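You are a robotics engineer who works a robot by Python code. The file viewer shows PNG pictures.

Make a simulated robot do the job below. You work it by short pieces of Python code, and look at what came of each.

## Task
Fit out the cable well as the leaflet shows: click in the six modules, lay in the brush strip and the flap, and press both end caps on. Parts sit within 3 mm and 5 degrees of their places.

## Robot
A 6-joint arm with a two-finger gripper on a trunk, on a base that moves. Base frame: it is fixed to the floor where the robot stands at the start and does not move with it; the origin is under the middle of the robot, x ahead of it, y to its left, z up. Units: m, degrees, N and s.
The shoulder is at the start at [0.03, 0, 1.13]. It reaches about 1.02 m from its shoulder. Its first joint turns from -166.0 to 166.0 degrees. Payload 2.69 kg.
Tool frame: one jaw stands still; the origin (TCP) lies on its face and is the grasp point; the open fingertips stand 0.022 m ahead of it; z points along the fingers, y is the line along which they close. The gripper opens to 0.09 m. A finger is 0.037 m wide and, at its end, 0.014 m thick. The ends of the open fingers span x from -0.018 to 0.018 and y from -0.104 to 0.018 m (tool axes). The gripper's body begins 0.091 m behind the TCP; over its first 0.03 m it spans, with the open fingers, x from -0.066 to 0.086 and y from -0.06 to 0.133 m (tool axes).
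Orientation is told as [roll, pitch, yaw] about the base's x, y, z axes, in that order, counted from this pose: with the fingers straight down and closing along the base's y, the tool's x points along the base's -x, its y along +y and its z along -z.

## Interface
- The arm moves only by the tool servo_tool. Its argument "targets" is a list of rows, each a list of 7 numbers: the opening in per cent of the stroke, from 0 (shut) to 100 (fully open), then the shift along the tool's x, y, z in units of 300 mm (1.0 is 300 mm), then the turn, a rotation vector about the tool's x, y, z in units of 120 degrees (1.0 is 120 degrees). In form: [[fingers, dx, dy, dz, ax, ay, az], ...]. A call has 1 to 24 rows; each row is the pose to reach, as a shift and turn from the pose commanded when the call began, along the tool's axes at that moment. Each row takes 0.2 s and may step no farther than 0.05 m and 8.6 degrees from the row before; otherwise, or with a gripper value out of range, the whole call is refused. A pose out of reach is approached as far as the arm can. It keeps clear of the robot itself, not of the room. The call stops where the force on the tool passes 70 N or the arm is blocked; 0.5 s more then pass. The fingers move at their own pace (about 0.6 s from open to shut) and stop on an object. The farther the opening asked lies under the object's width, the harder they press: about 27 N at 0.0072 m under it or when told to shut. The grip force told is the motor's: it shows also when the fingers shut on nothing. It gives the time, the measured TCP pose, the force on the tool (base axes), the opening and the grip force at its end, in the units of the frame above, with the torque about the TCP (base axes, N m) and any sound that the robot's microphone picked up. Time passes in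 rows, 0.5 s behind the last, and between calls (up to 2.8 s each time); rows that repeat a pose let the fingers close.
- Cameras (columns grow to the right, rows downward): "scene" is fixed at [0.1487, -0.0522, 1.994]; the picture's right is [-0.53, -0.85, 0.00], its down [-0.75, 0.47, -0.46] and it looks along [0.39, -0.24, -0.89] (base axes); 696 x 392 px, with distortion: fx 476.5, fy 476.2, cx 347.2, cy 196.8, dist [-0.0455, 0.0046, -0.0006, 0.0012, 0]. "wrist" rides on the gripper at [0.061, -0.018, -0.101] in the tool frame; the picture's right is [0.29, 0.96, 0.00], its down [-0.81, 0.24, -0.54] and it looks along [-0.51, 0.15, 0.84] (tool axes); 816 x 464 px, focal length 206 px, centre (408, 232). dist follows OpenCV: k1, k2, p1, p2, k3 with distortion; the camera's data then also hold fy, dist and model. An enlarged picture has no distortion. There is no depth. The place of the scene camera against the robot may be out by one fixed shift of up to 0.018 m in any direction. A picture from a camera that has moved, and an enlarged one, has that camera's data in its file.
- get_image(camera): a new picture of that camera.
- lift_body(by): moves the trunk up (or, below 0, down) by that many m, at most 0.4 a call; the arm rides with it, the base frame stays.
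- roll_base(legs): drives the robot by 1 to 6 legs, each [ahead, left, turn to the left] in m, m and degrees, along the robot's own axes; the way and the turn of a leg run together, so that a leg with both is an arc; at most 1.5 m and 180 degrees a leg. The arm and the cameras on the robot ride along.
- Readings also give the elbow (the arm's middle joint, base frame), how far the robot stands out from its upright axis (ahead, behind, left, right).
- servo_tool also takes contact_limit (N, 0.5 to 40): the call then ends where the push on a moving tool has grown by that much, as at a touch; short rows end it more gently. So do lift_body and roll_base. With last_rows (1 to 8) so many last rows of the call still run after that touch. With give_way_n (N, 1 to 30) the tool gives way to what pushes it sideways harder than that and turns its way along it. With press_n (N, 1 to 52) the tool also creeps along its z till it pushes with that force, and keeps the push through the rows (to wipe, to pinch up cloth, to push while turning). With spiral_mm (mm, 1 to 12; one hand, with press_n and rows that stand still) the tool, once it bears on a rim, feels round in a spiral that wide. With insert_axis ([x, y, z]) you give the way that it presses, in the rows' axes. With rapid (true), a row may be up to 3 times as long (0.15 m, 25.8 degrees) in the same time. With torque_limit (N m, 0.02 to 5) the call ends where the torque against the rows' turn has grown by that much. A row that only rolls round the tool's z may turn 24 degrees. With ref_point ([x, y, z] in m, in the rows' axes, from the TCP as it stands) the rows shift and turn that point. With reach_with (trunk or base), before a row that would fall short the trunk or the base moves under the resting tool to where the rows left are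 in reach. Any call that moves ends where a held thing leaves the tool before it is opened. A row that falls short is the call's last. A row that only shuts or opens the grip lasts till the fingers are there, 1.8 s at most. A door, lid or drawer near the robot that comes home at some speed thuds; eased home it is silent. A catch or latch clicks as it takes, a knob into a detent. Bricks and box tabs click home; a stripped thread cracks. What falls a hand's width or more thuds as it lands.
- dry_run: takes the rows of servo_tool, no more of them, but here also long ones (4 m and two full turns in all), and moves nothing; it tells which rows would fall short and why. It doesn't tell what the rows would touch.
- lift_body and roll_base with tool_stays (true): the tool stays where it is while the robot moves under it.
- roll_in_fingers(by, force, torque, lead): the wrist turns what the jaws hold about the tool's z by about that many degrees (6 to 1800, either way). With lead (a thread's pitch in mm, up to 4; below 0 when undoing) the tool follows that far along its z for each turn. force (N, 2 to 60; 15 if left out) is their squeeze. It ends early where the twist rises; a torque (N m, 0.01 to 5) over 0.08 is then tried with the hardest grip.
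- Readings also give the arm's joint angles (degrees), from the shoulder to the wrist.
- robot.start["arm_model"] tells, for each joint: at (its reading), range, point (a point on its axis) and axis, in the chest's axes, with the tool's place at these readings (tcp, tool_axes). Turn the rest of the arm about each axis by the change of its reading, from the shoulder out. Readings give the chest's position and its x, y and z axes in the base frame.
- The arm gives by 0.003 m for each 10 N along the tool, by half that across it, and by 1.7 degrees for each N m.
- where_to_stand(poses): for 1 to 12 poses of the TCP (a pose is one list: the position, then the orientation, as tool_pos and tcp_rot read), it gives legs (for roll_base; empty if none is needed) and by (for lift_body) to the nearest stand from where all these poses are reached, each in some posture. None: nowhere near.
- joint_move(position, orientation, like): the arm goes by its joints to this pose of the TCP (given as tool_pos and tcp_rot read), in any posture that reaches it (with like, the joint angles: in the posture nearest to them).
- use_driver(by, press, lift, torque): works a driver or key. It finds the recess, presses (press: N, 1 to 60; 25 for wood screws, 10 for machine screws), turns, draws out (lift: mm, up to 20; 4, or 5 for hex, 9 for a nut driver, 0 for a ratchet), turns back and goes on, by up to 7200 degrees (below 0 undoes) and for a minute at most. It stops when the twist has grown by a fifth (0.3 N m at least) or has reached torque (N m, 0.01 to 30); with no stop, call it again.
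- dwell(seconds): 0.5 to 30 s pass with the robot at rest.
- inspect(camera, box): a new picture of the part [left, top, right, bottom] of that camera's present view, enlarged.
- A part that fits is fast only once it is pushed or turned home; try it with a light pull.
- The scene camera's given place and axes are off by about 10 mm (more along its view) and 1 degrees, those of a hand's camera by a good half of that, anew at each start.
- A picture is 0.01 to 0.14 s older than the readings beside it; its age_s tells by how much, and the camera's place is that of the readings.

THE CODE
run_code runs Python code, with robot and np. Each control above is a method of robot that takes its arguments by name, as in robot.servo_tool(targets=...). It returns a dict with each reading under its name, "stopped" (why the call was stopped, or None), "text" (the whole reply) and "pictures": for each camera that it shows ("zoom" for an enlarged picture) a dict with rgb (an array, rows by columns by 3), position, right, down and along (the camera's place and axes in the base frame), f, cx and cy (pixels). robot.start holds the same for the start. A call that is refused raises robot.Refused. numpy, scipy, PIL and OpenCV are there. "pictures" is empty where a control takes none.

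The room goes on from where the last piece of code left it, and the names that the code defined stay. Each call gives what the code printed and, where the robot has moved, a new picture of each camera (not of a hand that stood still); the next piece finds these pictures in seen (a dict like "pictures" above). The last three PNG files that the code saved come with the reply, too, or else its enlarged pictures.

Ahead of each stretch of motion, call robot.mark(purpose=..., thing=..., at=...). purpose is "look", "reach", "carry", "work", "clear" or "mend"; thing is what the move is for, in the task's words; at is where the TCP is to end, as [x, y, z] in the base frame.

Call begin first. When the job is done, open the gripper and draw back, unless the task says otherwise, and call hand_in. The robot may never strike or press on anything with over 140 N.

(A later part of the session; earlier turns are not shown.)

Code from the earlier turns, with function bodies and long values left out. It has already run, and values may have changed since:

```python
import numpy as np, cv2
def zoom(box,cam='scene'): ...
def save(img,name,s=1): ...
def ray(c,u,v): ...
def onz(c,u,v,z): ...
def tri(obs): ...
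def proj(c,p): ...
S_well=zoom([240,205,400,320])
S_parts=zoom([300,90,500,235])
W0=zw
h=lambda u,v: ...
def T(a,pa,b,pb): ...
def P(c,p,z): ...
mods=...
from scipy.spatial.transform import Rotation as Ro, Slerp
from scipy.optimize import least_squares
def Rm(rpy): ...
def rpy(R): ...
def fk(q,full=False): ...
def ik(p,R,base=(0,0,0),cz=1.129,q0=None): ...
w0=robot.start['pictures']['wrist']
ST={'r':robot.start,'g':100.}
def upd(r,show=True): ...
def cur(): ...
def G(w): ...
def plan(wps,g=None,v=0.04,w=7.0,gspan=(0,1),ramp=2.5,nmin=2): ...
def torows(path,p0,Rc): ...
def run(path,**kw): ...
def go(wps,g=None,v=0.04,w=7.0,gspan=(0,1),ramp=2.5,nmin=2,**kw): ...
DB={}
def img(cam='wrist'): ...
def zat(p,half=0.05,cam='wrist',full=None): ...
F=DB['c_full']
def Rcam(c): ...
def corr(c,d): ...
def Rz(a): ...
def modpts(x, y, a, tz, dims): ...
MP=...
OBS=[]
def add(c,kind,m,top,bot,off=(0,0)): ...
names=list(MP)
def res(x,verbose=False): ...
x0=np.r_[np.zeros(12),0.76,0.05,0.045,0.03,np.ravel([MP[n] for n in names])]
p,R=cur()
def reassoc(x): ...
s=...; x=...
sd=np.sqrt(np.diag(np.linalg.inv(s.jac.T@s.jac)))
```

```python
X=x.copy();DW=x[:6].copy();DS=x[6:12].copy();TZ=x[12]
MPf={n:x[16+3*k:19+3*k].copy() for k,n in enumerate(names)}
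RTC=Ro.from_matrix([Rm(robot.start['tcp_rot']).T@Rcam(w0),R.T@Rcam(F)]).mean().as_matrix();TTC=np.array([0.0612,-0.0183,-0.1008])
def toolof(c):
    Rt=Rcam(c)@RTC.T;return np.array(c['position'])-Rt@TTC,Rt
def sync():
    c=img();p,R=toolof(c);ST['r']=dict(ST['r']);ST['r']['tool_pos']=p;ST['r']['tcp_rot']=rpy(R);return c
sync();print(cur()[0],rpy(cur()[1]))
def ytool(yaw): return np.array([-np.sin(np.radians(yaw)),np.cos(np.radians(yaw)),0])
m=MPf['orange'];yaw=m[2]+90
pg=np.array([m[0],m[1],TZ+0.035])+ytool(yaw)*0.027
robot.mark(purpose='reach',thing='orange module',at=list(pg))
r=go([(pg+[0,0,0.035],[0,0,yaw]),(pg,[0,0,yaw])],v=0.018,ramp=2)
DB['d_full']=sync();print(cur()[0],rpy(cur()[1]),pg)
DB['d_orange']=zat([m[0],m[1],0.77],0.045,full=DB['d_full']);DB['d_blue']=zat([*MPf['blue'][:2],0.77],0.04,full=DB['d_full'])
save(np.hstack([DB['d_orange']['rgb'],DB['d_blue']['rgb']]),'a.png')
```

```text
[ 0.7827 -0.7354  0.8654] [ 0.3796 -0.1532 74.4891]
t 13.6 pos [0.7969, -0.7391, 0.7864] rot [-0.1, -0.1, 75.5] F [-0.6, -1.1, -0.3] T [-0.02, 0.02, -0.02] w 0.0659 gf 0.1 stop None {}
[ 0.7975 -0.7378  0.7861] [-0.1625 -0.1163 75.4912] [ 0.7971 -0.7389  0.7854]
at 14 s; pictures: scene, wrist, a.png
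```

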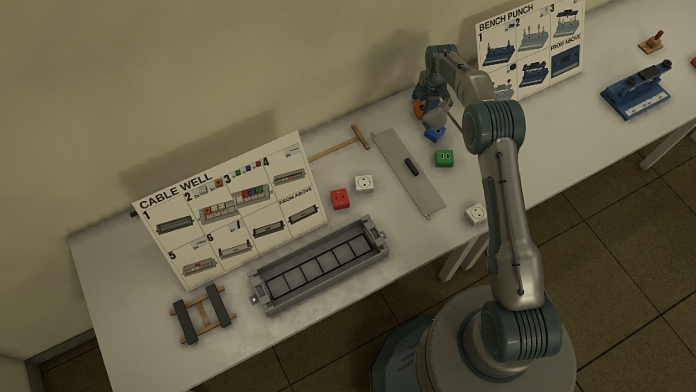

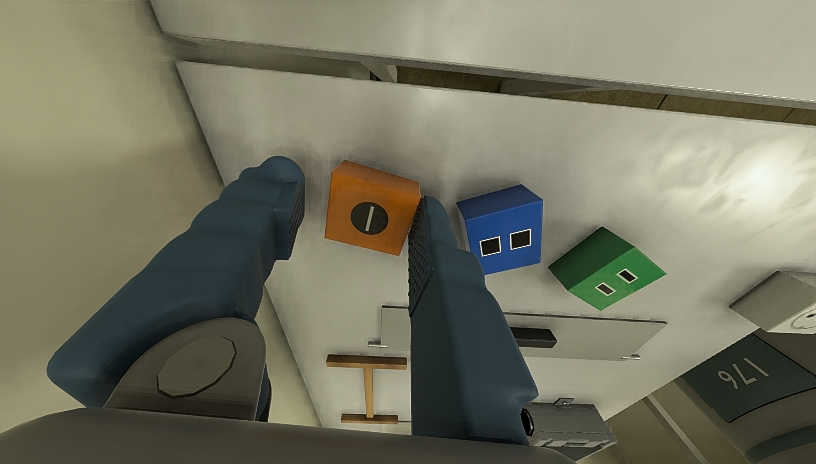

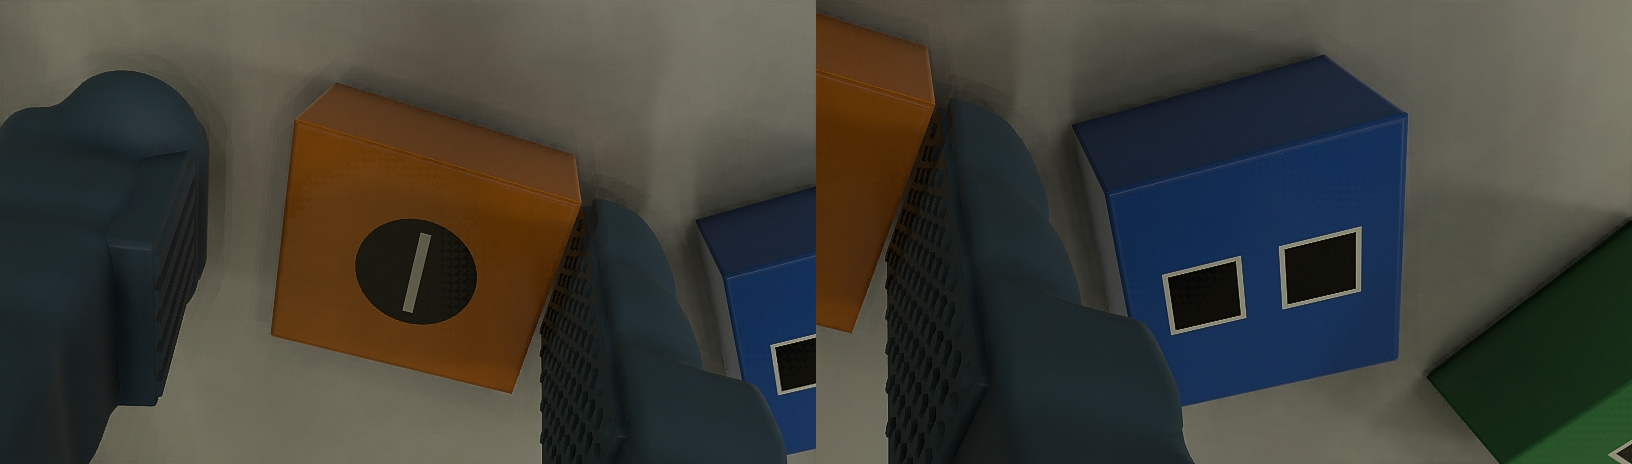

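```python
n0=len(OBS)
add(DB['d_orange'],'w','orange',[(295,120),(582,204),(512,394),(271,334)],[(336,83),(576,155)])
add(DB['d_blue'],'w','blue',[(1107,195),(1408,114),(1398,359)],[(1072,125),(1324,55)],(816,0))
for o in OBS[n0:]:o.append(0)
for it in range(2):
    reassoc(x);s=least_squares(res,x,loss='soft_l1',x_scale='jac');x=s.x
sd=np.sqrt(np.diag(np.linalg.inv(s.jac.T@s.jac)))
print('cost',s.cost,len(s.fun));print('dw',x[:6],sd[:6]);print('tz,dims',x[12:16],sd[12:16])
for k,n in enumerate(names):print(n,x[16+3*k:19+3*k],sd[16+3*k:19+3*k])
print('cam shift in tool',RTC@x[:3])
DW=x[:6].copy()
c=zoom([360,180,480,330],'wrist');cc=corr(c,DW);p,R=toolof(c)
im=cv2.resize(c['rgb'],None,fx=2,fy=2,interpolation=cv2.INTER_CUBIC);im=np.clip(im*1.8,0,255).astype(np.uint8)
for xx in (-0.018,-0.009,0,0.009,0.018):
    for zz in (0.022,0.011,0,-0.011,-0.022):
        u=proj(cc,p+R@[xx,0,zz])*2+.5;cv2.circle(im,(int(u[0]),int(u[1])),3,(255,255,0) if zz==0.022 else (255,0,0) if zz==0 else (0,255,0),-1)
save(im[:,400:1200],'a.png')
```

```text
cost 50.966771941266586 188
dw [-0.0042  0.0007 -0.0022 -0.0017 -0.      0.0092] [0.0007 0.0027 0.0038 0.0011 0.0008 0.0012]
tz,dims [0.7544 0.0493 0.0445 0.0263] [0.0046 0.0002 0.0002 0.0003]
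orange [  0.8236  -0.7417 -14.9579] [0.0008 0.0011 0.382 ]
blue [  0.7386  -0.7272 109.0425] [0.0006 0.001  0.3055]
green [ 0.6465 -0.6941 58.7338] [0.0007 0.0009 0.2828]
white1 [ 0.4505 -0.6607 87.913 ] [0.001  0.0009 0.2511]
white2 [ 0.6963 -0.4405 65.247 ] [0.0015 0.0009 0.9651]
red [  0.6915  -0.3564 -16.515 ] [0.0019 0.0011 1.1266]
cam shift in tool [-0.0006 -0.0042 -0.0023]
at 14 s; pictures: a.png
```

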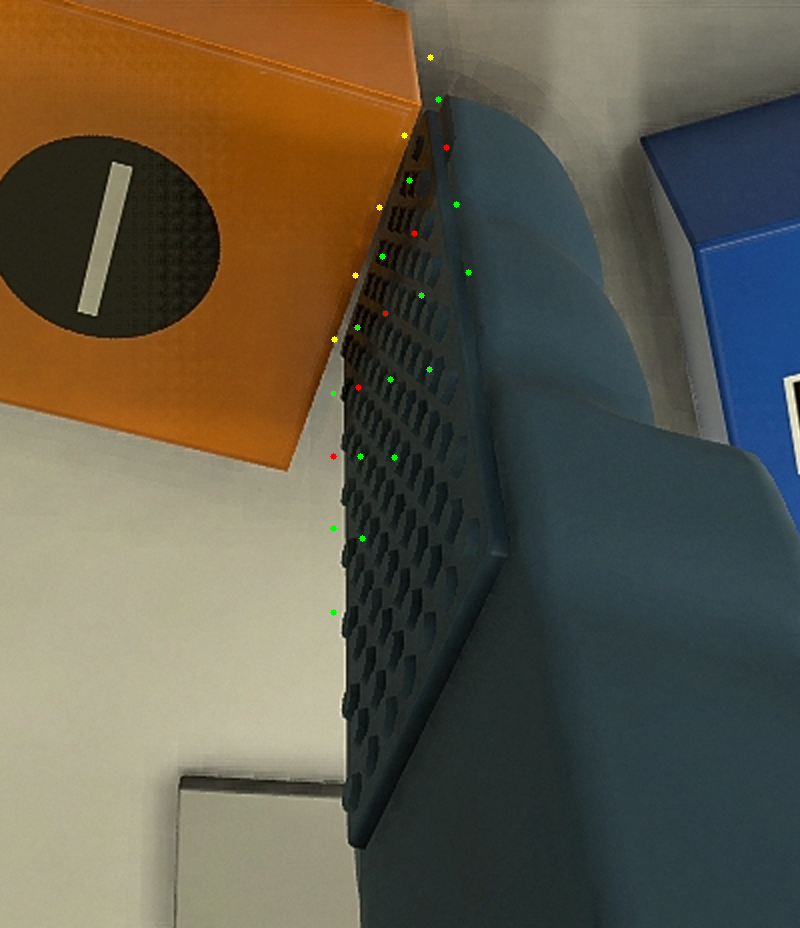

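```python
PADC=c
def intool(c,u,v,axis,val,dw=None):
    cc=corr(c,DW if dw is None else dw);p,R=toolof(c);o,d=ray(cc,u,v);o=R.T@(o-p);d=R.T@d
    return o+d*(val-o[axis])/d[axis]
for y0 in (0,0.001,0.002):
    print(y0,[intool(c,*h(u+400,v),1,y0) for u,v in [(430,110),(505,552),(352,848),(343,355)]])
# refit with a pose error for each hand position
def vid(c): return tuple(np.round(c['position'],4))
def fitall(x0,sp=0.0005,sr=0.0015):
    vs=sorted({vid(o[0]) for o in OBS if o[1]=='w'});nb=16+3*len(names)
    def f(x):
        dw,ds,tz,dims=x[:6],x[6:12],x[12],x[13:16];out=[];cache={}
        for c,kind,m,top,u,v,i in OBS:
            k=names.index(m);p=modpts(*x[16+3*k:19+3*k],tz,dims)[i]
            if id(c) not in cache: cache[id(c)]=corr(c,dw+x[nb+6*vs.index(vid(c)):][:6] if kind=='w' else ds)
            cc=cache[id(c)];e=(proj(cc,p)-[u,v]);dep=(p-cc['position'])@cc['along']
            out+=list(e/np.hypot(1.0,0.0002*c['f']/dep))
        out+=list(dw[:3]/0.004)+list(dw[3:]/0.008)+list(ds[:3]/0.012)+list(ds[3:]/0.015)
        out+=list((x[nb:].reshape(-1,6)/np.array([sp]*3+[sr]*3)).ravel())
        return np.array(out)
    s=least_squares(f,np.r_[x0[:nb],np.zeros(6*len(vs))],loss='soft_l1',x_scale='jac')
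    return s,vs
s,vs=fitall(x);x=s.x;sd=np.sqrt(np.diag(np.linalg.inv(s.jac.T@s.jac)))
print('cost',s.cost,len(s.fun));print('dw',x[:6],sd[:6]);print('tz,dims',x[12:16],sd[12:16])
for k,n in enumerate(names):print(n,x[16+3*k:19+3*k],sd[16+3*k:19+3*k])
print('cam shift in tool',RTC@x[:3]);print(vs);print(x[34:].reshape(-1,6))
```

```text
0 [array([0.016, 0.   , 0.013]), array([ 0.0166,  0.    , -0.0504]), array([-0.0133,  0.    , -0.0487]), array([-0.0144,  0.    ,  0.0135])]
0.001 [array([0.014 , 0.001 , 0.0182]), array([ 0.0146,  0.001 , -0.048 ]), array([-0.0166,  0.001 , -0.0463]), array([-0.0177,  0.001 ,  0.0187])]
0.002 [array([0.012 , 0.002 , 0.0233]), array([ 0.0126,  0.002 , -0.0457]), array([-0.0199,  0.002 , -0.0439]), array([-0.0211,  0.002 ,  0.0239])]
cost 54.57057390803015 212
dw [-0.003   0.0003 -0.0013  0.0015 -0.0012  0.0078] [0.0023 0.0031 0.0038 0.0018 0.0021 0.0031]
tz,dims [0.7525 0.0495 0.0446 0.0263] [0.0043 0.0003 0.0002 0.0002]
orange [  0.8229  -0.7417 -14.6837] [0.0022 0.0023 0.3044]
blue [  0.7378  -0.7273 109.3144] [0.0021 0.0021 0.287 ]
green [ 0.6454 -0.694  58.7877] [0.0021 0.002  0.2719]
white1 [ 0.4489 -0.6607 87.8966] [0.0024 0.002  0.262 ]
white2 [ 0.6944 -0.4403 65.3514] [0.0021 0.0016 0.8876]
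red [  0.6892  -0.356  -16.5302] [0.0023 0.0016 1.0651]
cam shift in tool [-0.0004 -0.003  -0.0013]
[(np.float64(-0.1372), np.float64(-0.4653), np.float64(1.1489)), (np.float64(0.488), np.float64(-0.7378), np.float64(1.0213)), (np.float64(0.7845), np.float64(-0.7997), np.float64(0.9659)), (np.float64(0.7996), np.float64(-0.8018), np.float64(0.8868))]
[[-0.      0.0001  0.     -0.0008 -0.0002  0.0011]
 [ 0.0001 -0.0001 -0.0001  0.0006  0.0002  0.001 ]
 [-0.0006  0.0006 -0.001  -0.0002 -0.0007 -0.0001]
 [ 0.0004 -0.0004  0.0016  0.0004  0.0005 -0.0032]]
at 14 s; pictures: none, as the robot has not moved
```

```python
for j,o in enumerate(OBS):
    e=s.fun[2*j:2*j+2]
    if np.abs(e).max()>1.3: print(vid(o[0])[2],o[1:],e.round(1))
print(s.fun[2*len(OBS):].round(1))
for k in ['c_orange','d_orange','d_blue','b_green']: print(k,DB[k]['f'],DB[k]['cx'],DB[k]['cy'],DB[k]['position'],DB[k]['age_s'])
```

```text
1.0213 ['w', 'blue', 1, 237, 310, 0] [ 1.6 -0.4]
1.0213 ['w', 'white1', 0, 249, 207, 6] [-2.3 -0.5]
0.9659 ['w', 'orange', 1, 515, 155, 2] [-1.4  1. ]
0.9659 ['w', 'orange', 1, 465, 365, 3] [-2.5 -0.1]
0.9659 ['w', 'blue', 0, 214, 99, 6] [1.3 1.4]
0.9659 ['w', 'white1', 1, 593, 85, 3] [-1.3  0.2]
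1.1489 ['w', 'white2', 1, 465.25, 244.75, 0] [-0.2  2.6]
1.994 ['s', 'blue', 1, 444.75, 129.25, 0] [1.  1.4]
1.994 ['s', 'blue', 1, 412.75, 108.25, 1] [0.9 1.7]
1.994 ['s', 'green', 1, 444.25, 195.75, 0] [ 2.1 -0.7]
1.994 ['s', 'white1', 1, 562.25, 302.75, 2] [-2.3 -0.9]
0.8868 ['w', 'orange', 1, 512, 394, 3] [2.2 1.1]
0.8868 ['w', 'orange', 1, 271, 334, 0] [1.1 3.5]
0.8868 ['w', 'blue', 1, 291, 195, 2] [-3.2 -1. ]
0.8868 ['w', 'blue', 1, 582, 359, 0] [-0.2  1.7]
0.8868 ['w', 'blue', 0, 256, 125, 6] [-2.1 -1. ]
0.8868 ['w', 'blue', 0, 508, 55, 7] [-0.2 -1.4]
[-0.7  0.1 -0.3  0.2 -0.1  1.  -0.8  0.3  1.1  0.   0.1 -1.  -0.1  0.1
  0.  -0.5 -0.1  0.7  0.2 -0.3 -0.2  0.4  0.1  0.7 -1.3  1.3 -2.  -0.2
 -0.4 -0.1  0.8 -0.8  3.3  0.3  0.4 -2.1]
c_orange 963.9 550.9 501.5 [ 0.7845 -0.7997  0.9659] 0.023
d_orange 662.7 540.1 315.8 [ 0.7996 -0.8018  0.8868] 0.048
d_blue 795.2 69.7 239.7 [ 0.7996 -0.8018  0.8868] 0.048
b_green 1060.2 758.6 268.1 [ 0.488  -0.7378  1.0213] 0.046
at 14 s; pictures: none, as the robot has not moved
```

```python
s,vs=fitall(x,0.001,0.003);x=s.x;print('cost',s.cost,'dw',x[:6],RTC@x[:3],'tz',x[12:16])
def grip(g,n=1):
    r=robot.servo_tool(targets=[[g,0,0,0,0,0,0]]*n);ST['g']=g;return upd(r)
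r=grip(G(0.040),2)
DB['e_full']=sync()
HB=[305,140,445,270]
DB['e_orange']=zoom(HB,'wrist');save(DB['e_orange']['rgb'],'a.png',1.5)
```

```text
cost 48.00532318475864 dw [-0.0026 -0.0001 -0.0013  0.0021 -0.0009  0.0078] [-0.     -0.0027 -0.0011] tz [0.7517 0.0496 0.0447 0.0264]
t 14.5 pos [0.7972, -0.7389, 0.786] rot [-0.4, 0.1, 75.8] F [1.0, -0.1, 0.5] T [0.0, -0.03, -0.01] w 0.0493 gf 24.5 stop None {}
at 15 s; pictures: scene, wrist, a.png
```

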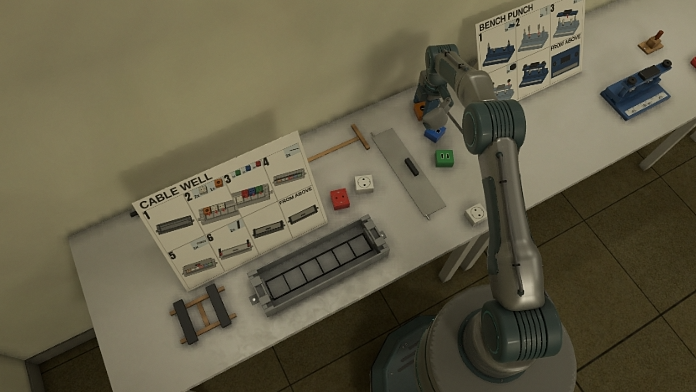

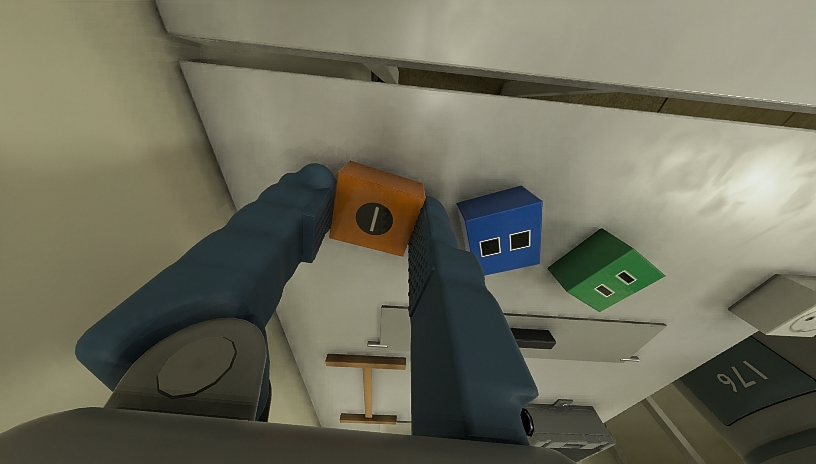

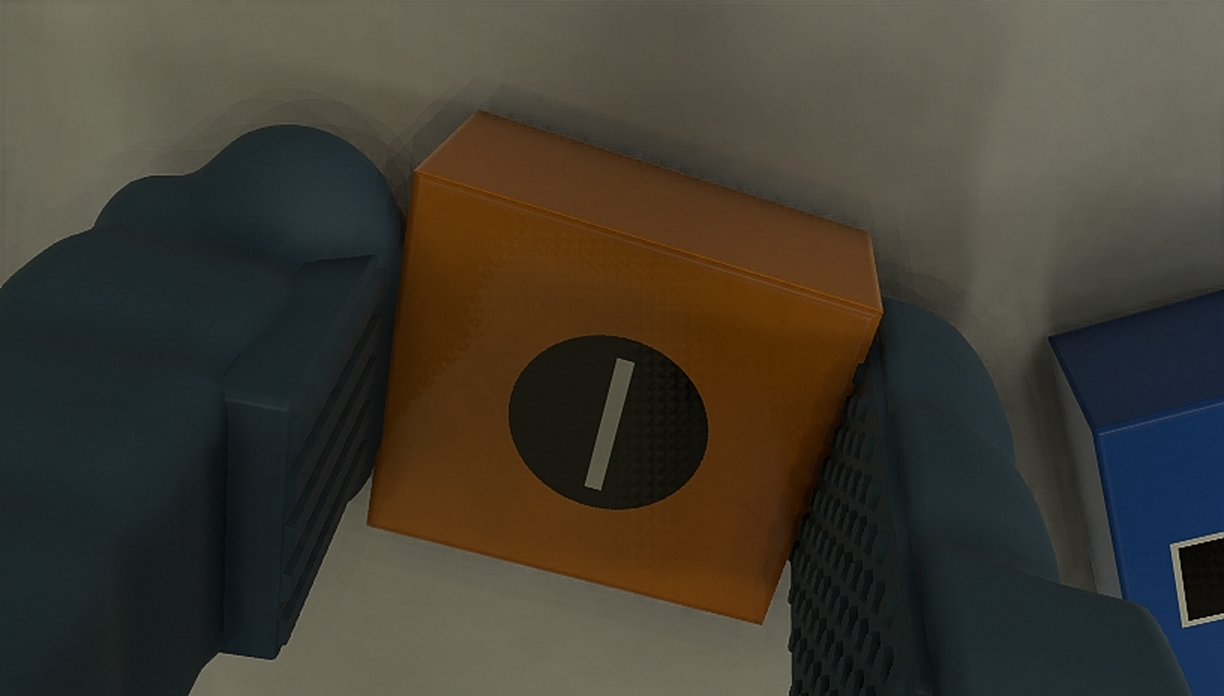

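```python
from scipy.ndimage import map_coordinates, gaussian_filter
DW=x[:6].copy();DS=x[6:12].copy();TZ=x[12];MPf={n:x[16+3*k:19+3*k].copy() for k,n in enumerate(names)}
def projN(c,Pn):
    q=Pn-c['position'];z=q@c['along']
    return np.c_[c['cx']+c['f']*(q@c['right'])/z,c['cy']+c['f']*(q@c['down'])/z]
def boxedges(ctr,R,dims,cam,sil=True):
    hd=np.array(dims)/2;o=R.T@(cam-ctr);E=[]
    for a in range(3):
        b,c_=[(1,2),(0,2),(0,1)][a]
        for sb in (1,-1):
            for sc_ in (1,-1):
                vb=o[b]*sb>hd[b];vc=o[c_]*sc_>hd[c_]
                if (vb!=vc) or (not sil and vb and vc):
                    p=np.zeros(3);p[b]=sb*hd[b];p[c_]=sc_*hd[c_];q=p.copy();p[a]=-hd[a];q[a]=hd[a];E.append((p,q))
    return E
def prep(c):
    if '_I' not in c: c['_I']=gaussian_filter(np.sqrt(c['rgb'].astype(float)+8),(0.8,0.8,0))
    return c['_I']
def edgefit(views,segf,x0,ranges=(14,8,4,3),n=14,prior=None,minG=0.08,mask=None):
    # views: corrected cams; segf(x,k)->array (m,2,3) of world segments for view k
    x=np.array(x0,float);ts=np.linspace(.1,.9,n)
    def pts(x,k):
        S=np.asarray(segf(x,k));return (S[:,None,0]+ts[None,:,None]*(S[:,1]-S[:,0])[:,None]).reshape(-1,3),S
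    for rg in ranges:
        data=[]
        for k,c in enumerate(views):
            I=prep(c);Pn,S=pts(x,k);uv=projN(c,Pn);d=projN(c,S[:,1])-projN(c,S[:,0]);d/=np.linalg.norm(d,axis=1)[:,None]
            d=np.repeat(d,n,0);nr=np.c_[-d[:,1],d[:,0]];o=np.arange(-rg-1,rg+1.01,.5)
            pr=0
            for tt in (-2,0,2):
                q=uv[:,None]+o[None,:,None]*nr[:,None]+tt*d[:,None]
                pr=pr+np.stack([map_coordinates(I[...,ch],[q[...,1],q[...,0]],order=1,mode='nearest') for ch in range(3)],-1)/3
            g=np.linalg.norm(pr[:,2:]-pr[:,:-2],axis=-1);oo=o[1:-1];j=(g*(1-.3*np.abs(oo)/rg)).argmax(1).clip(1,len(oo)-2);ii=np.arange(len(j))
            a,b,c_=g[ii,j-1],g[ii,j],g[ii,j+1];off=oo[j]+.5*np.clip(.5*(a-c_)/np.minimum(a-2*b+c_,-1e-6),-1,1)
            H,W=I.shape[:2];ok=(b>minG)&(uv[:,0]>rg)&(uv[:,0]<W-rg)&(uv[:,1]>rg)&(uv[:,1]<H-rg)&((Pn-c['position'])@c['along']>0.02)
            if mask is not None: ok&=mask(c,uv)
            data.append((uv+off[:,None]*nr,nr,ok))
        def f(x):
            out=[(((projN(c,pts(x,k)[0])-t)*nr).sum(1))[ok] for k,(c,(t,nr,ok)) in enumerate(zip(views,data))]
            if prior is not None: out.append((x-np.array(x0))/np.array(prior))
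            return np.concatenate(out)
        s=least_squares(f,x,loss='cauchy',f_scale=max(.7,rg/5),x_scale='jac');x=s.x
    return x,dict(med=round(float(np.median(np.abs(s.fun))),2),inl=round(float((np.abs(s.fun)<1.5).mean()),2),n=len(s.fun),data=data)
def overlay(c,S,gain=1.5,sc=1,col=(0,255,255)):
    im=np.clip(c['rgb']*float(gain),0,255).astype(np.uint8)
    if sc!=1: im=cv2.resize(im,None,fx=sc,fy=sc,interpolation=cv2.INTER_CUBIC)
    for a,b in S:
        if min((a-c['position'])@c['along'],(b-c['position'])@c['along'])<0.01: continue
        u=(projN(c,np.array([a,b]))+.5)*sc-.5;cv2.line(im,tuple((u[0]*16).astype(int)),tuple((u[1]*16).astype(int)),col,1,cv2.LINE_AA,4)
    return im
def intoolcam(c):
    # corrected camera expressed in the tool frame
    c2=dict(c);c2['position']=TTC.copy();c2['right'],c2['down'],c2['along']=RTC.T;return corr(c2,DW)
MD=np.array([0.0446,0.0496,0.0262])
def heldfit(c,x0=(0,-0.0248,0.021,0,0,0),dims=MD,ranges=(25,14,8,4,3)):
    ct=intoolcam(c);E=np.array(boxedges(np.array(x0[:3]),np.eye(3),dims,ct['position']))
    sf=lambda x,k:E@Ro.from_rotvec(np.radians(x[3:6])).as_matrix().T+x[:3]
    xx,info=edgefit([ct],sf,x0,ranges=ranges,prior=[.005,.005,.005,5,5,5])
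    return xx,info,overlay(ct,sf(xx,0))
xx,info,im=heldfit(DB['e_orange']);print(xx,info['med'],info['inl'],info['n']);save(im,'a.png')
```

```text
[-0.0019 -0.0233  0.021  -0.9068 -0.8675  1.1204] 0.21 0.9 90
at 15 s; pictures: a.png
```

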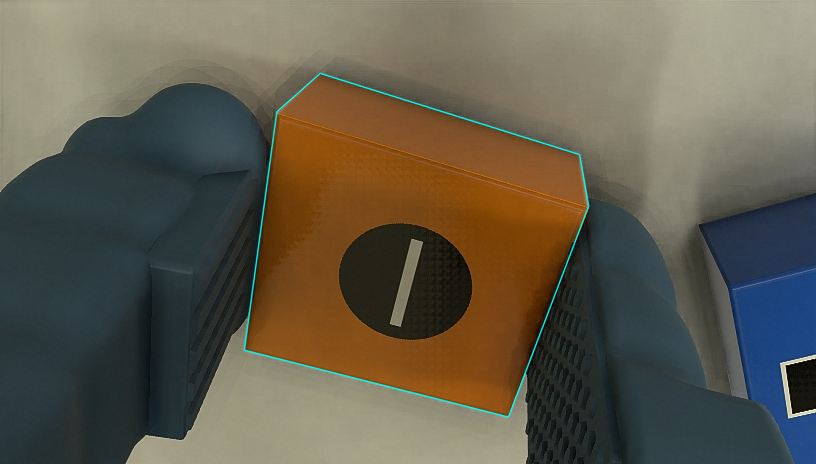

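```python
Sw=corr(S_well,DS)
q=np.array([P(Sw,p,TZ+0.012) for p in [(327,518),(987,192),(1053,296),(384,636)]]);print(q)
wc=q.mean(0);ax=(q[0]+q[3]-q[1]-q[2])/2;print(wc,np.linalg.norm(ax),np.degrees(np.arctan2(ax[1],ax[0])))
print([P(Sw,p,TZ+0.044) for p in [(203,463),(1024,61),(1168,297),(328,730)]])
wyaw=np.degrees(np.arctan2(ax[1],ax[0]));u=ax/np.linalg.norm(ax)
c1=wc+u*0.049*2.5
ph=np.array([c1[0],c1[1],0.845])+ytool(wyaw)*0.0235
robot.mark(purpose='carry',thing='orange module',at=[ph[0],ph[1],0.79])
p,R=cur()
r=go([(p+[0,0,0.04],R),([0.74,-0.66,0.865],[0,0,78]),([0.58,-0.38,0.87],[0,0,84]),(ph,[0,0,wyaw])],v=0.042)
DB['f_full']=sync()
DB['f_held']=zoom(HB,'wrist');xx,info,im=heldfit(DB['f_held']);print(xx,info['med'],info['inl'])
DB['f_w']=zoom([250,0,550,290],'wrist');save(DB['f_w']['rgb'],'a.png',2)
```

```text
[[ 0.5818 -0.062   0.7637]
 [ 0.5648 -0.3566  0.7637]
 [ 0.5124 -0.3552  0.7637]
 [ 0.5286 -0.0596  0.7637]]
[ 0.5469 -0.2083  0.7637] 0.2955334713662943 86.77776138316277
[array([ 0.6147, -0.0308,  0.7957]), array([ 0.5952, -0.3923,  0.7957]), array([ 0.4791, -0.3857,  0.7957]), array([ 0.4981, -0.0255,  0.7957])]
t 20.0 pos [0.5334, -0.0834, 0.8416] rot [-0.1, 0.1, 86.4] F [0.3, -0.2, -0.2] T [0.01, -0.02, -0.01] w 0.0493 gf 24.3 stop None {}
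[-0.0019 -0.0234  0.021  -0.4838 -0.1445  1.227 ] 0.1 0.92
at 20 s; pictures: scene, wrist, a.png
```

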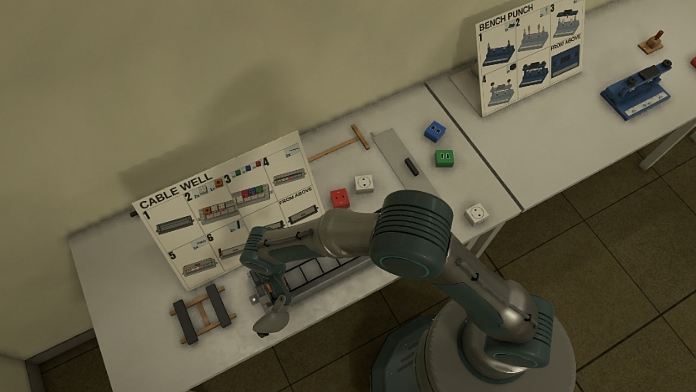

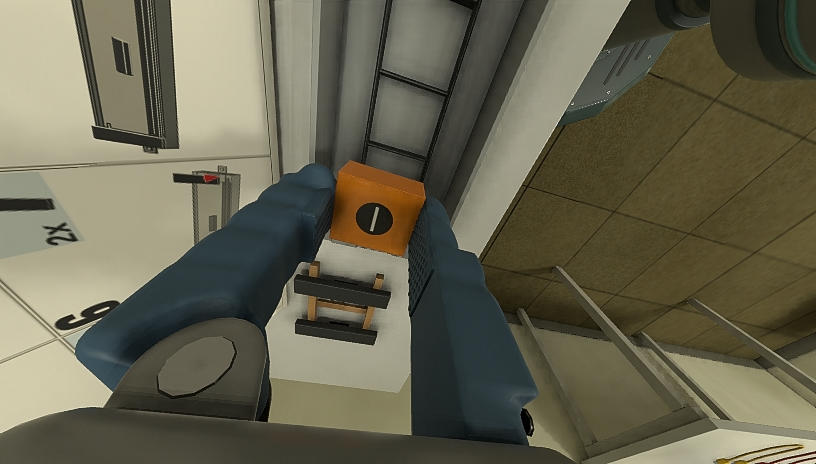

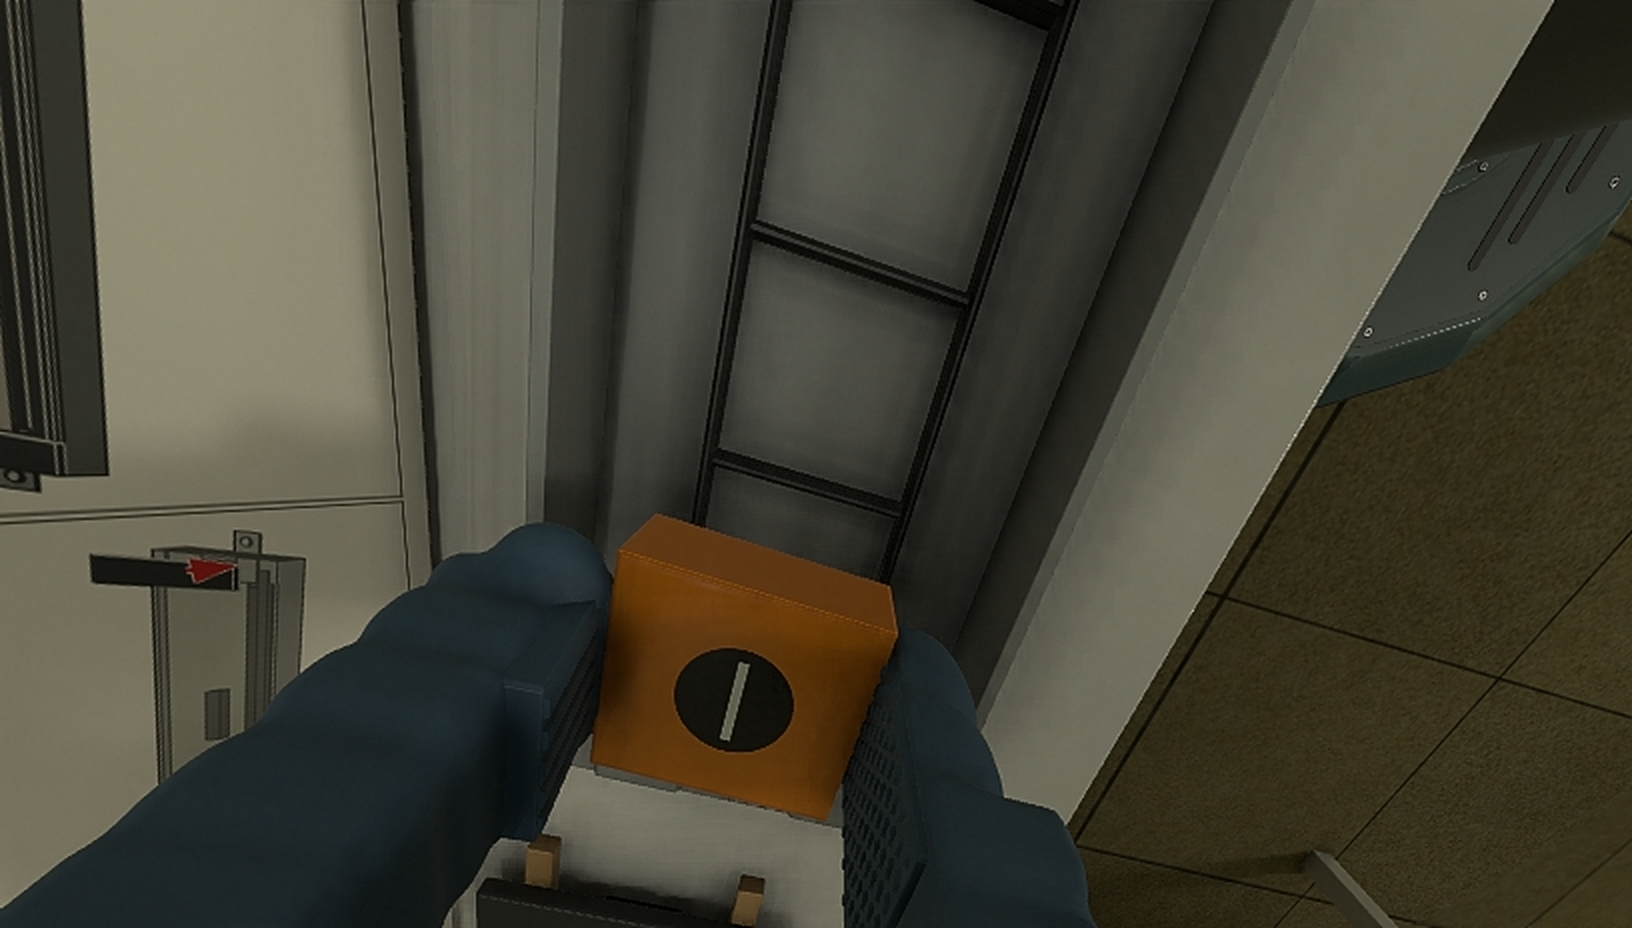

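```python
DB['f_rib']=zoom([350,55,460,175],'wrist');save(np.clip(DB['f_rib']['rgb']*2.5,0,255).astype(np.uint8),'a.png',2)
DB['f_caps']=zoom([280,250,400,350],'wrist');save(np.clip(DB['f_caps']['rgb']*1.6,0,255).astype(np.uint8),'b.png',1.5)
print(cur()[0],rpy(cur()[1]))
```

```text
[ 0.5335 -0.0841  0.8425] [-0.0744 -0.0223 86.4108]
at 20 s; pictures: a.png, b.png
```

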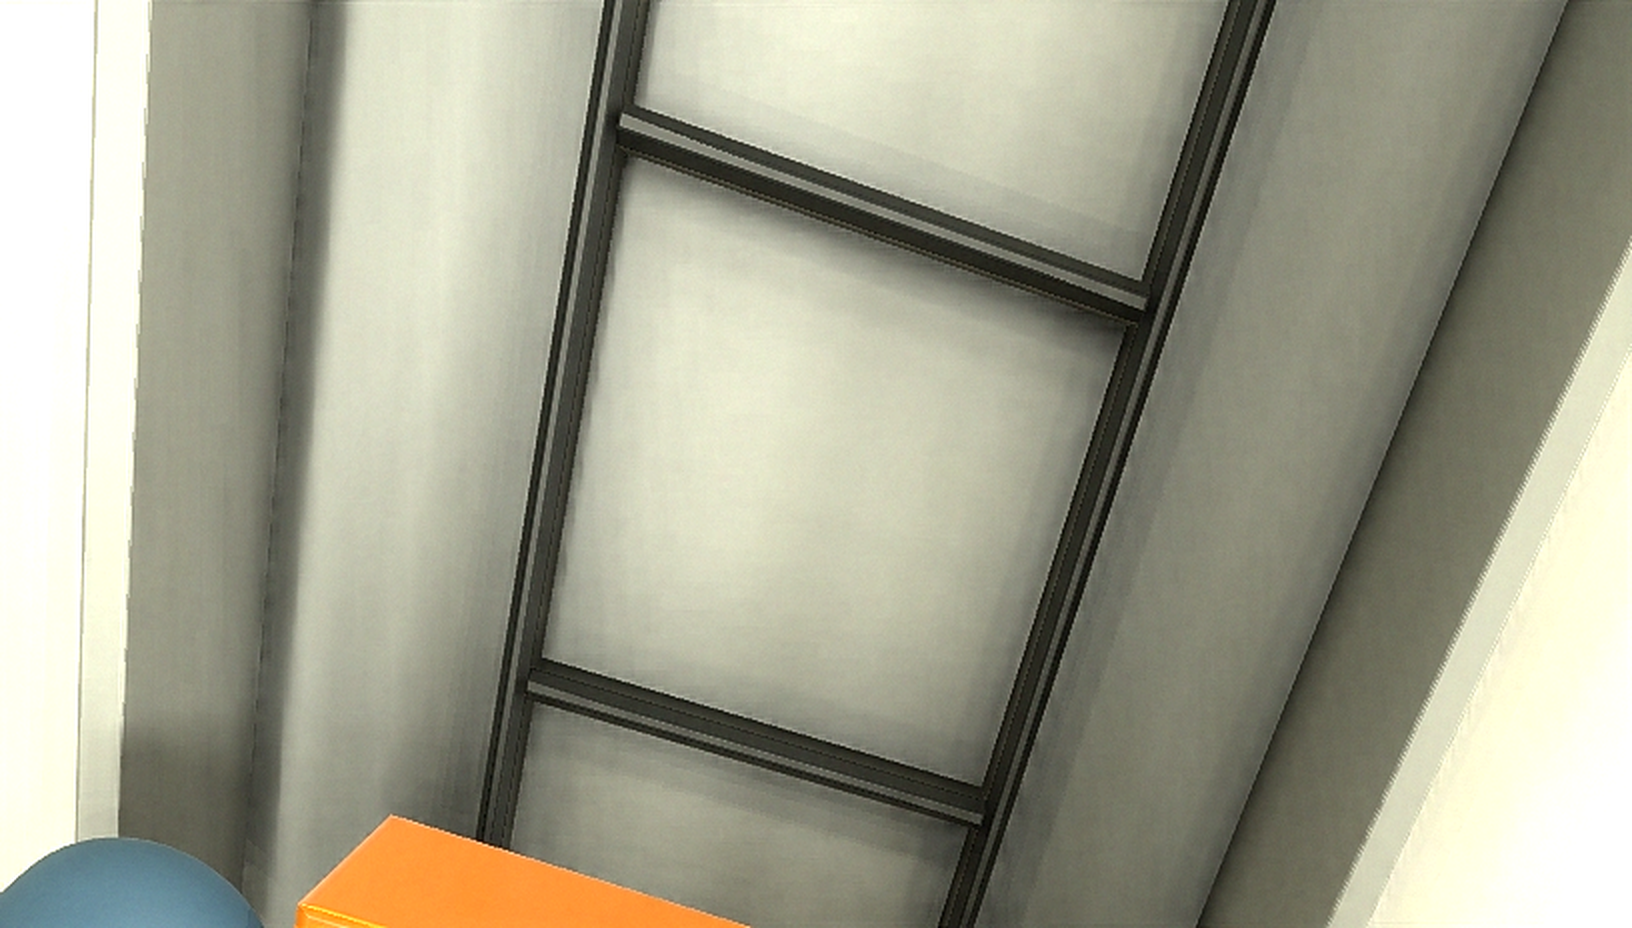

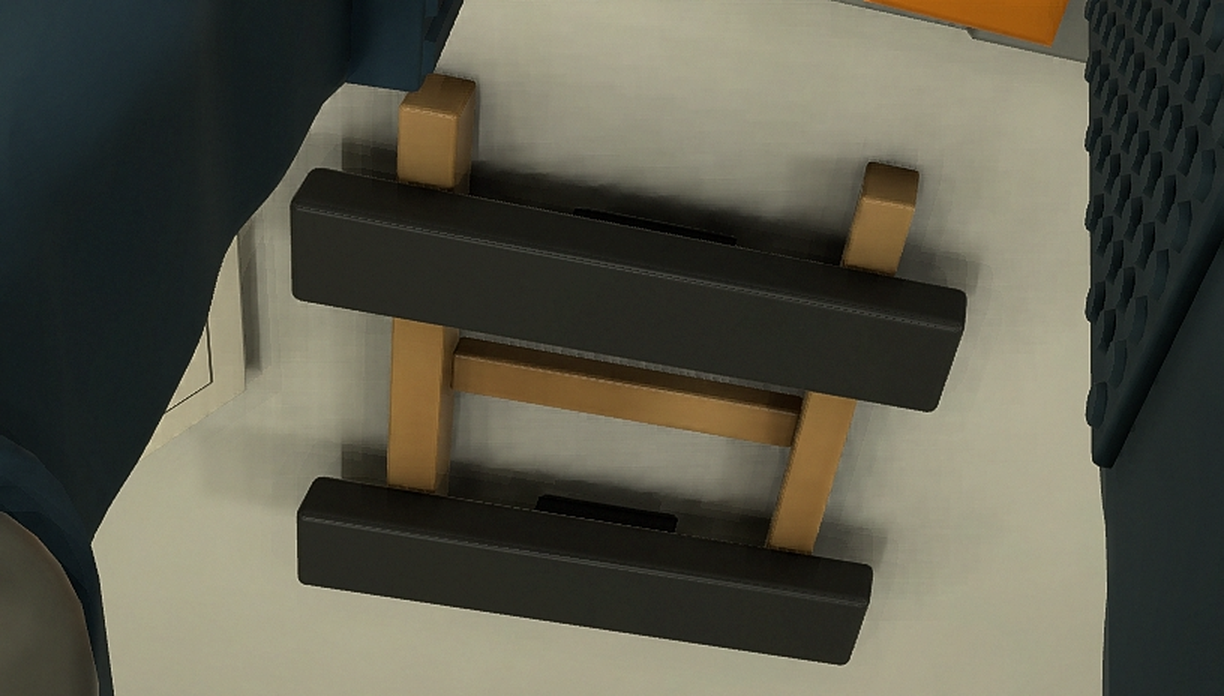

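```python
def wellT(x,loc):
    # x: cx,cy,yaw(of the long axis, toward the left),zfloor ; loc: (u left, v back, w up)
    a=np.radians(x[2]);U=np.array([np.cos(a),np.sin(a),0]);Vv=np.array([np.sin(a),-np.cos(a),0])
    loc=np.asarray(loc,float);return np.array([x[0],x[1],x[3]])+loc[...,:1]*U+loc[...,1:2]*Vv+loc[...,2:3]*np.array([0,0,1.])
# scene: floor edges on the far side of each cell from the camera
def sg(x,k):
    pitch,a,b=x[3:6];E=[]
    for i in range(6):
        u0=(2.5-i)*pitch
        E.append([[u0-a,b,0],[u0+a,b,0]]);E.append([[u0-a,-b,0],[u0-a,b,0]])
    return wellT([*x[:3],TZ+0.003],E)
xs,info=edgefit([corr(S_well,DS)],sg,[0.547,-0.2083,86.8,0.049,0.023,0.0255],ranges=(4,3,2),prior=[.01,.01,2,.002,1e-4,1e-4]);print(xs,info['med'],info['inl'])
pitch=xs[3]
def sg2(x,k):
    a,b=x[4:6];E=[]
    u0=1.5*pitch;E+=[[[u0-a,b,0],[u0+a,b,0]],[[u0-a,-b,0],[u0+a,-b,0]],[[u0-a,-b,0],[u0-a,b,0]],[[u0+a,-b,0],[u0+a,b,0]]]
    u0=.5*pitch;E+=[[[u0-a,b,0],[u0+a,b,0]],[[u0-a,-b,0],[u0+a,-b,0]],[[u0-a,-b,0],[u0-a,b,0]]]
    return wellT(x[:4],E)
cw=[corr(DB['f_w'],DW),corr(DB['f_rib'],DW)]
q=np.array([P(cw[1],p,TZ+0.003) for p in [(627,159),(1124,327),(981,785),(542,657)]]);print(q,q.mean(0))
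c0=q.mean(0)-u*1.5*pitch
xw,info=edgefit(cw,sg2,[c0[0],c0[1],86.8,TZ+0.003,0.023,0.0255],ranges=(4,3,2));print(xw,info['med'],info['inl'])
save(np.vstack([overlay(cw[0],sg2(xw,0),2),overlay(cw[1],sg2(xw,0),2)]),'a.png')
```

```text
[ 0.548  -0.2082 86.9735  0.0491  0.023   0.0255] 0.06 1.0
[[ 0.5737 -0.1586  0.7547]
 [ 0.5233 -0.1563  0.7547]
 [ 0.5256 -0.1108  0.7547]
 [ 0.5762 -0.1132  0.7547]] [ 0.5497 -0.1347  0.7547]
[ 0.546  -0.2085 87.0877  0.7548  0.0229  0.0254] 0.21 0.99
at 20 s; pictures: a.png
```

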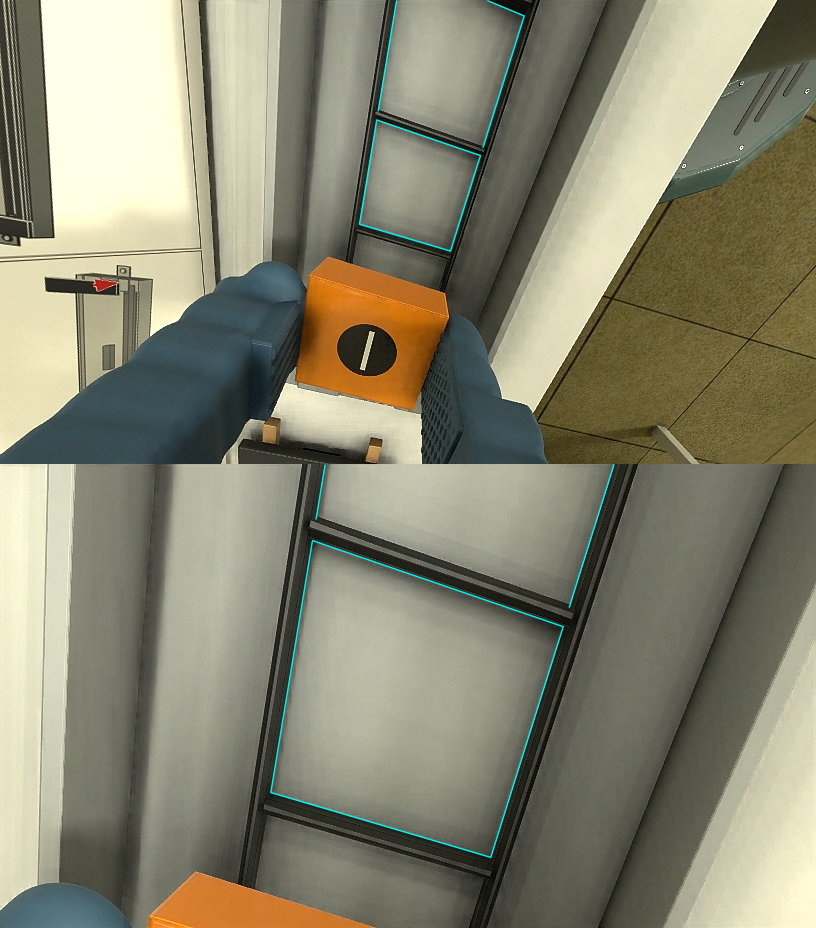

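```python
XW=xw[:4].copy();CA,CB=xw[4:6]
c=DB['f_w']
for xx_ in (0.018,0.008,0.0):
    print('x',xx_)
    print(' moving',[intool(c,*h(*p),0,xx_)[1:] for p in [(550,523),(495,548),(445,560),(425,587),(370,620),(345,655),(290,680),(240,735),(160,785),(60,880)]])
    print(' fixed',[intool(c,*h(*p),0,xx_)[1:] for p in [(905,630),(945,645),(972,700),(1000,770),(1055,810),(1085,880)]])
def toW(p):
    a=np.radians(XW[2]);d=np.array(p)-[XW[0],XW[1],XW[3]];return np.array([d[0]*np.cos(a)+d[1]*np.sin(a),d[0]*np.sin(a)-d[1]*np.cos(a),d[2]])
cc=corr(c,DW)
print('floor/wall',toW(P(cc,(1110,280),XW[3])),toW(P(cc,(620,250),XW[3])))
for zz in (0.036,0.040,0.044): print(zz,toW(P(cc,(555,200),XW[3]+zz)),toW(P(cc,(1200,200),XW[3]+zz)))
```

```text
x 0.018
 moving [array([-0.063,  0.02 ]), array([-0.0649,  0.0021]), array([-0.0679, -0.0071]), array([-0.0657, -0.017 ]), array([-0.0658, -0.0287]), array([-0.0636, -0.0372]), array([-0.0647, -0.0437]), array([-0.0626, -0.0531]), array([-0.0629, -0.0606]), array([-0.0611, -0.0704])]
 fixed [array([0.0045, 0.0157]), array([0.0123, 0.0137]), array([ 0.014 , -0.0073]), array([ 0.0145, -0.0272]), array([ 0.0208, -0.0339]), array([ 0.0206, -0.0468])]
x 0.008
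 moving [array([-0.0727,  0.0483]), array([-0.0751,  0.0262]), array([-0.0788,  0.0149]), array([-0.076 ,  0.0027]), array([-0.0762, -0.0118]), array([-0.0734, -0.0222]), array([-0.0748, -0.0302]), array([-0.0722, -0.0418]), array([-0.0726, -0.051 ]), array([-0.0704, -0.0631])]
 fixed [array([0.0104, 0.043 ]), array([0.02  , 0.0405]), array([0.0221, 0.0146]), array([ 0.0227, -0.01  ]), array([ 0.0304, -0.0182]), array([ 0.0302, -0.0341])]
x 0.0
 moving [array([-0.0805,  0.0708]), array([-0.0832,  0.0455]), array([-0.0875,  0.0324]), array([-0.0843,  0.0184]), array([-0.0845,  0.0017]), array([-0.0813, -0.0102]), array([-0.0829, -0.0195]), array([-0.0799, -0.0328]), array([-0.0804, -0.0434]), array([-0.0778, -0.0572])]
 fixed [array([0.0151, 0.0648]), array([0.0262, 0.0619]), array([0.0286, 0.0321]), array([0.0293, 0.0039]), array([ 0.0382, -0.0056]), array([ 0.0379, -0.0239])]
floor/wall [ 0.0356 -0.0572  0.    ] [0.061  0.0547 0.    ]
0.036 [0.057  0.0566 0.036 ] [ 0.0254 -0.0561  0.036 ]
0.04 [0.0571 0.0552 0.04  ] [ 0.0264 -0.0546  0.04  ]
0.044 [0.0572 0.0537 0.044 ] [ 0.0274 -0.0531  0.044 ]
at 20 s; pictures: none, as the robot has not moved
```

```python
def target_for(held,cellk,zb,xw_=None):
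    xw_=XW if xw_ is None else xw_
    ctr=wellT(xw_,[(2.5-cellk)*pitch,0,zb+MD[2]/2])
    yaw=xw_[2]+held[5];R=Rm([0,0,yaw]);return ctr-R@np.array(held[:3]),R
def gridfit(views,k,x0,ranges=(10,6,3,2)):
    # floor edges of the cells to the right of cell k, and the side edges
    def sg(x,j):
        E=[];cam=toW(views[j]['position'])
        for i in range(k+1,min(6,k+4)):
            u0=(2.5-i)*pitch;a,b=CA,CB
            E+=[[[u0-a,b,0],[u0+a,b,0]],[[u0-a,-b,0],[u0+a,-b,0]]]
            if cam[0]>u0-a+0.005:E.append([[u0-a,-b,0],[u0-a,b,0]])
            if cam[0]<u0+a-0.005:E.append([[u0+a,-b,0],[u0+a,b,0]])
        return wellT(x[:4],E)
    xx,info=edgefit(views,sg,x0,ranges=ranges,prior=[.005,.005,2,.003]);return xx,info,sg
HELD=xx.copy()
pt,Rt=target_for(HELD,0,0.014);print(pt,rpy(Rt))
r=go([(pt+[0,0,0.02],Rt),(pt,Rt)],v=0.014,ramp=1.5)
sync();DB['g_w']=zoom([250,0,550,290],'wrist');DB['g_held']=zoom(HB,'wrist')
HELD,info,im=heldfit(DB['g_held'],HELD,ranges=(8,4,3));print(HELD,info['med'],info['inl'])
cw=[corr(DB['g_w'],DW)];xg,info,sg=gridfit(cw,0,XW);print(xg,info['med'],info['inl'])
save(np.vstack([overlay(cw[0],sg(xg,0),2),im]),'a.png')
pt,Rt=target_for(HELD,0,0.0,xg);print('delta',pt-cur()[0],rpy(Rt)-rpy(cur()[1]))
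```

```text
[ 0.5288 -0.087   0.8029] [ 0.      0.     88.3147]
t 21.3 pos [0.5269, -0.0872, 0.8045] rot [0.1, 0.3, 88.6] F [0.7, -0.3, -0.2] T [0.0, 0.02, 0.01] w 0.0493 gf 25.0 stop None {}
[-0.0019 -0.0233  0.0207 -0.5066 -0.0356  1.1775] 0.09 0.92
[ 0.5462 -0.2098 87.0769  0.7549] 0.05 0.93
delta [ 0.0003 -0.0018 -0.0141] [-0.0791 -0.2034 -0.429 ]
at 21 s; pictures: scene, wrist, a.png
```

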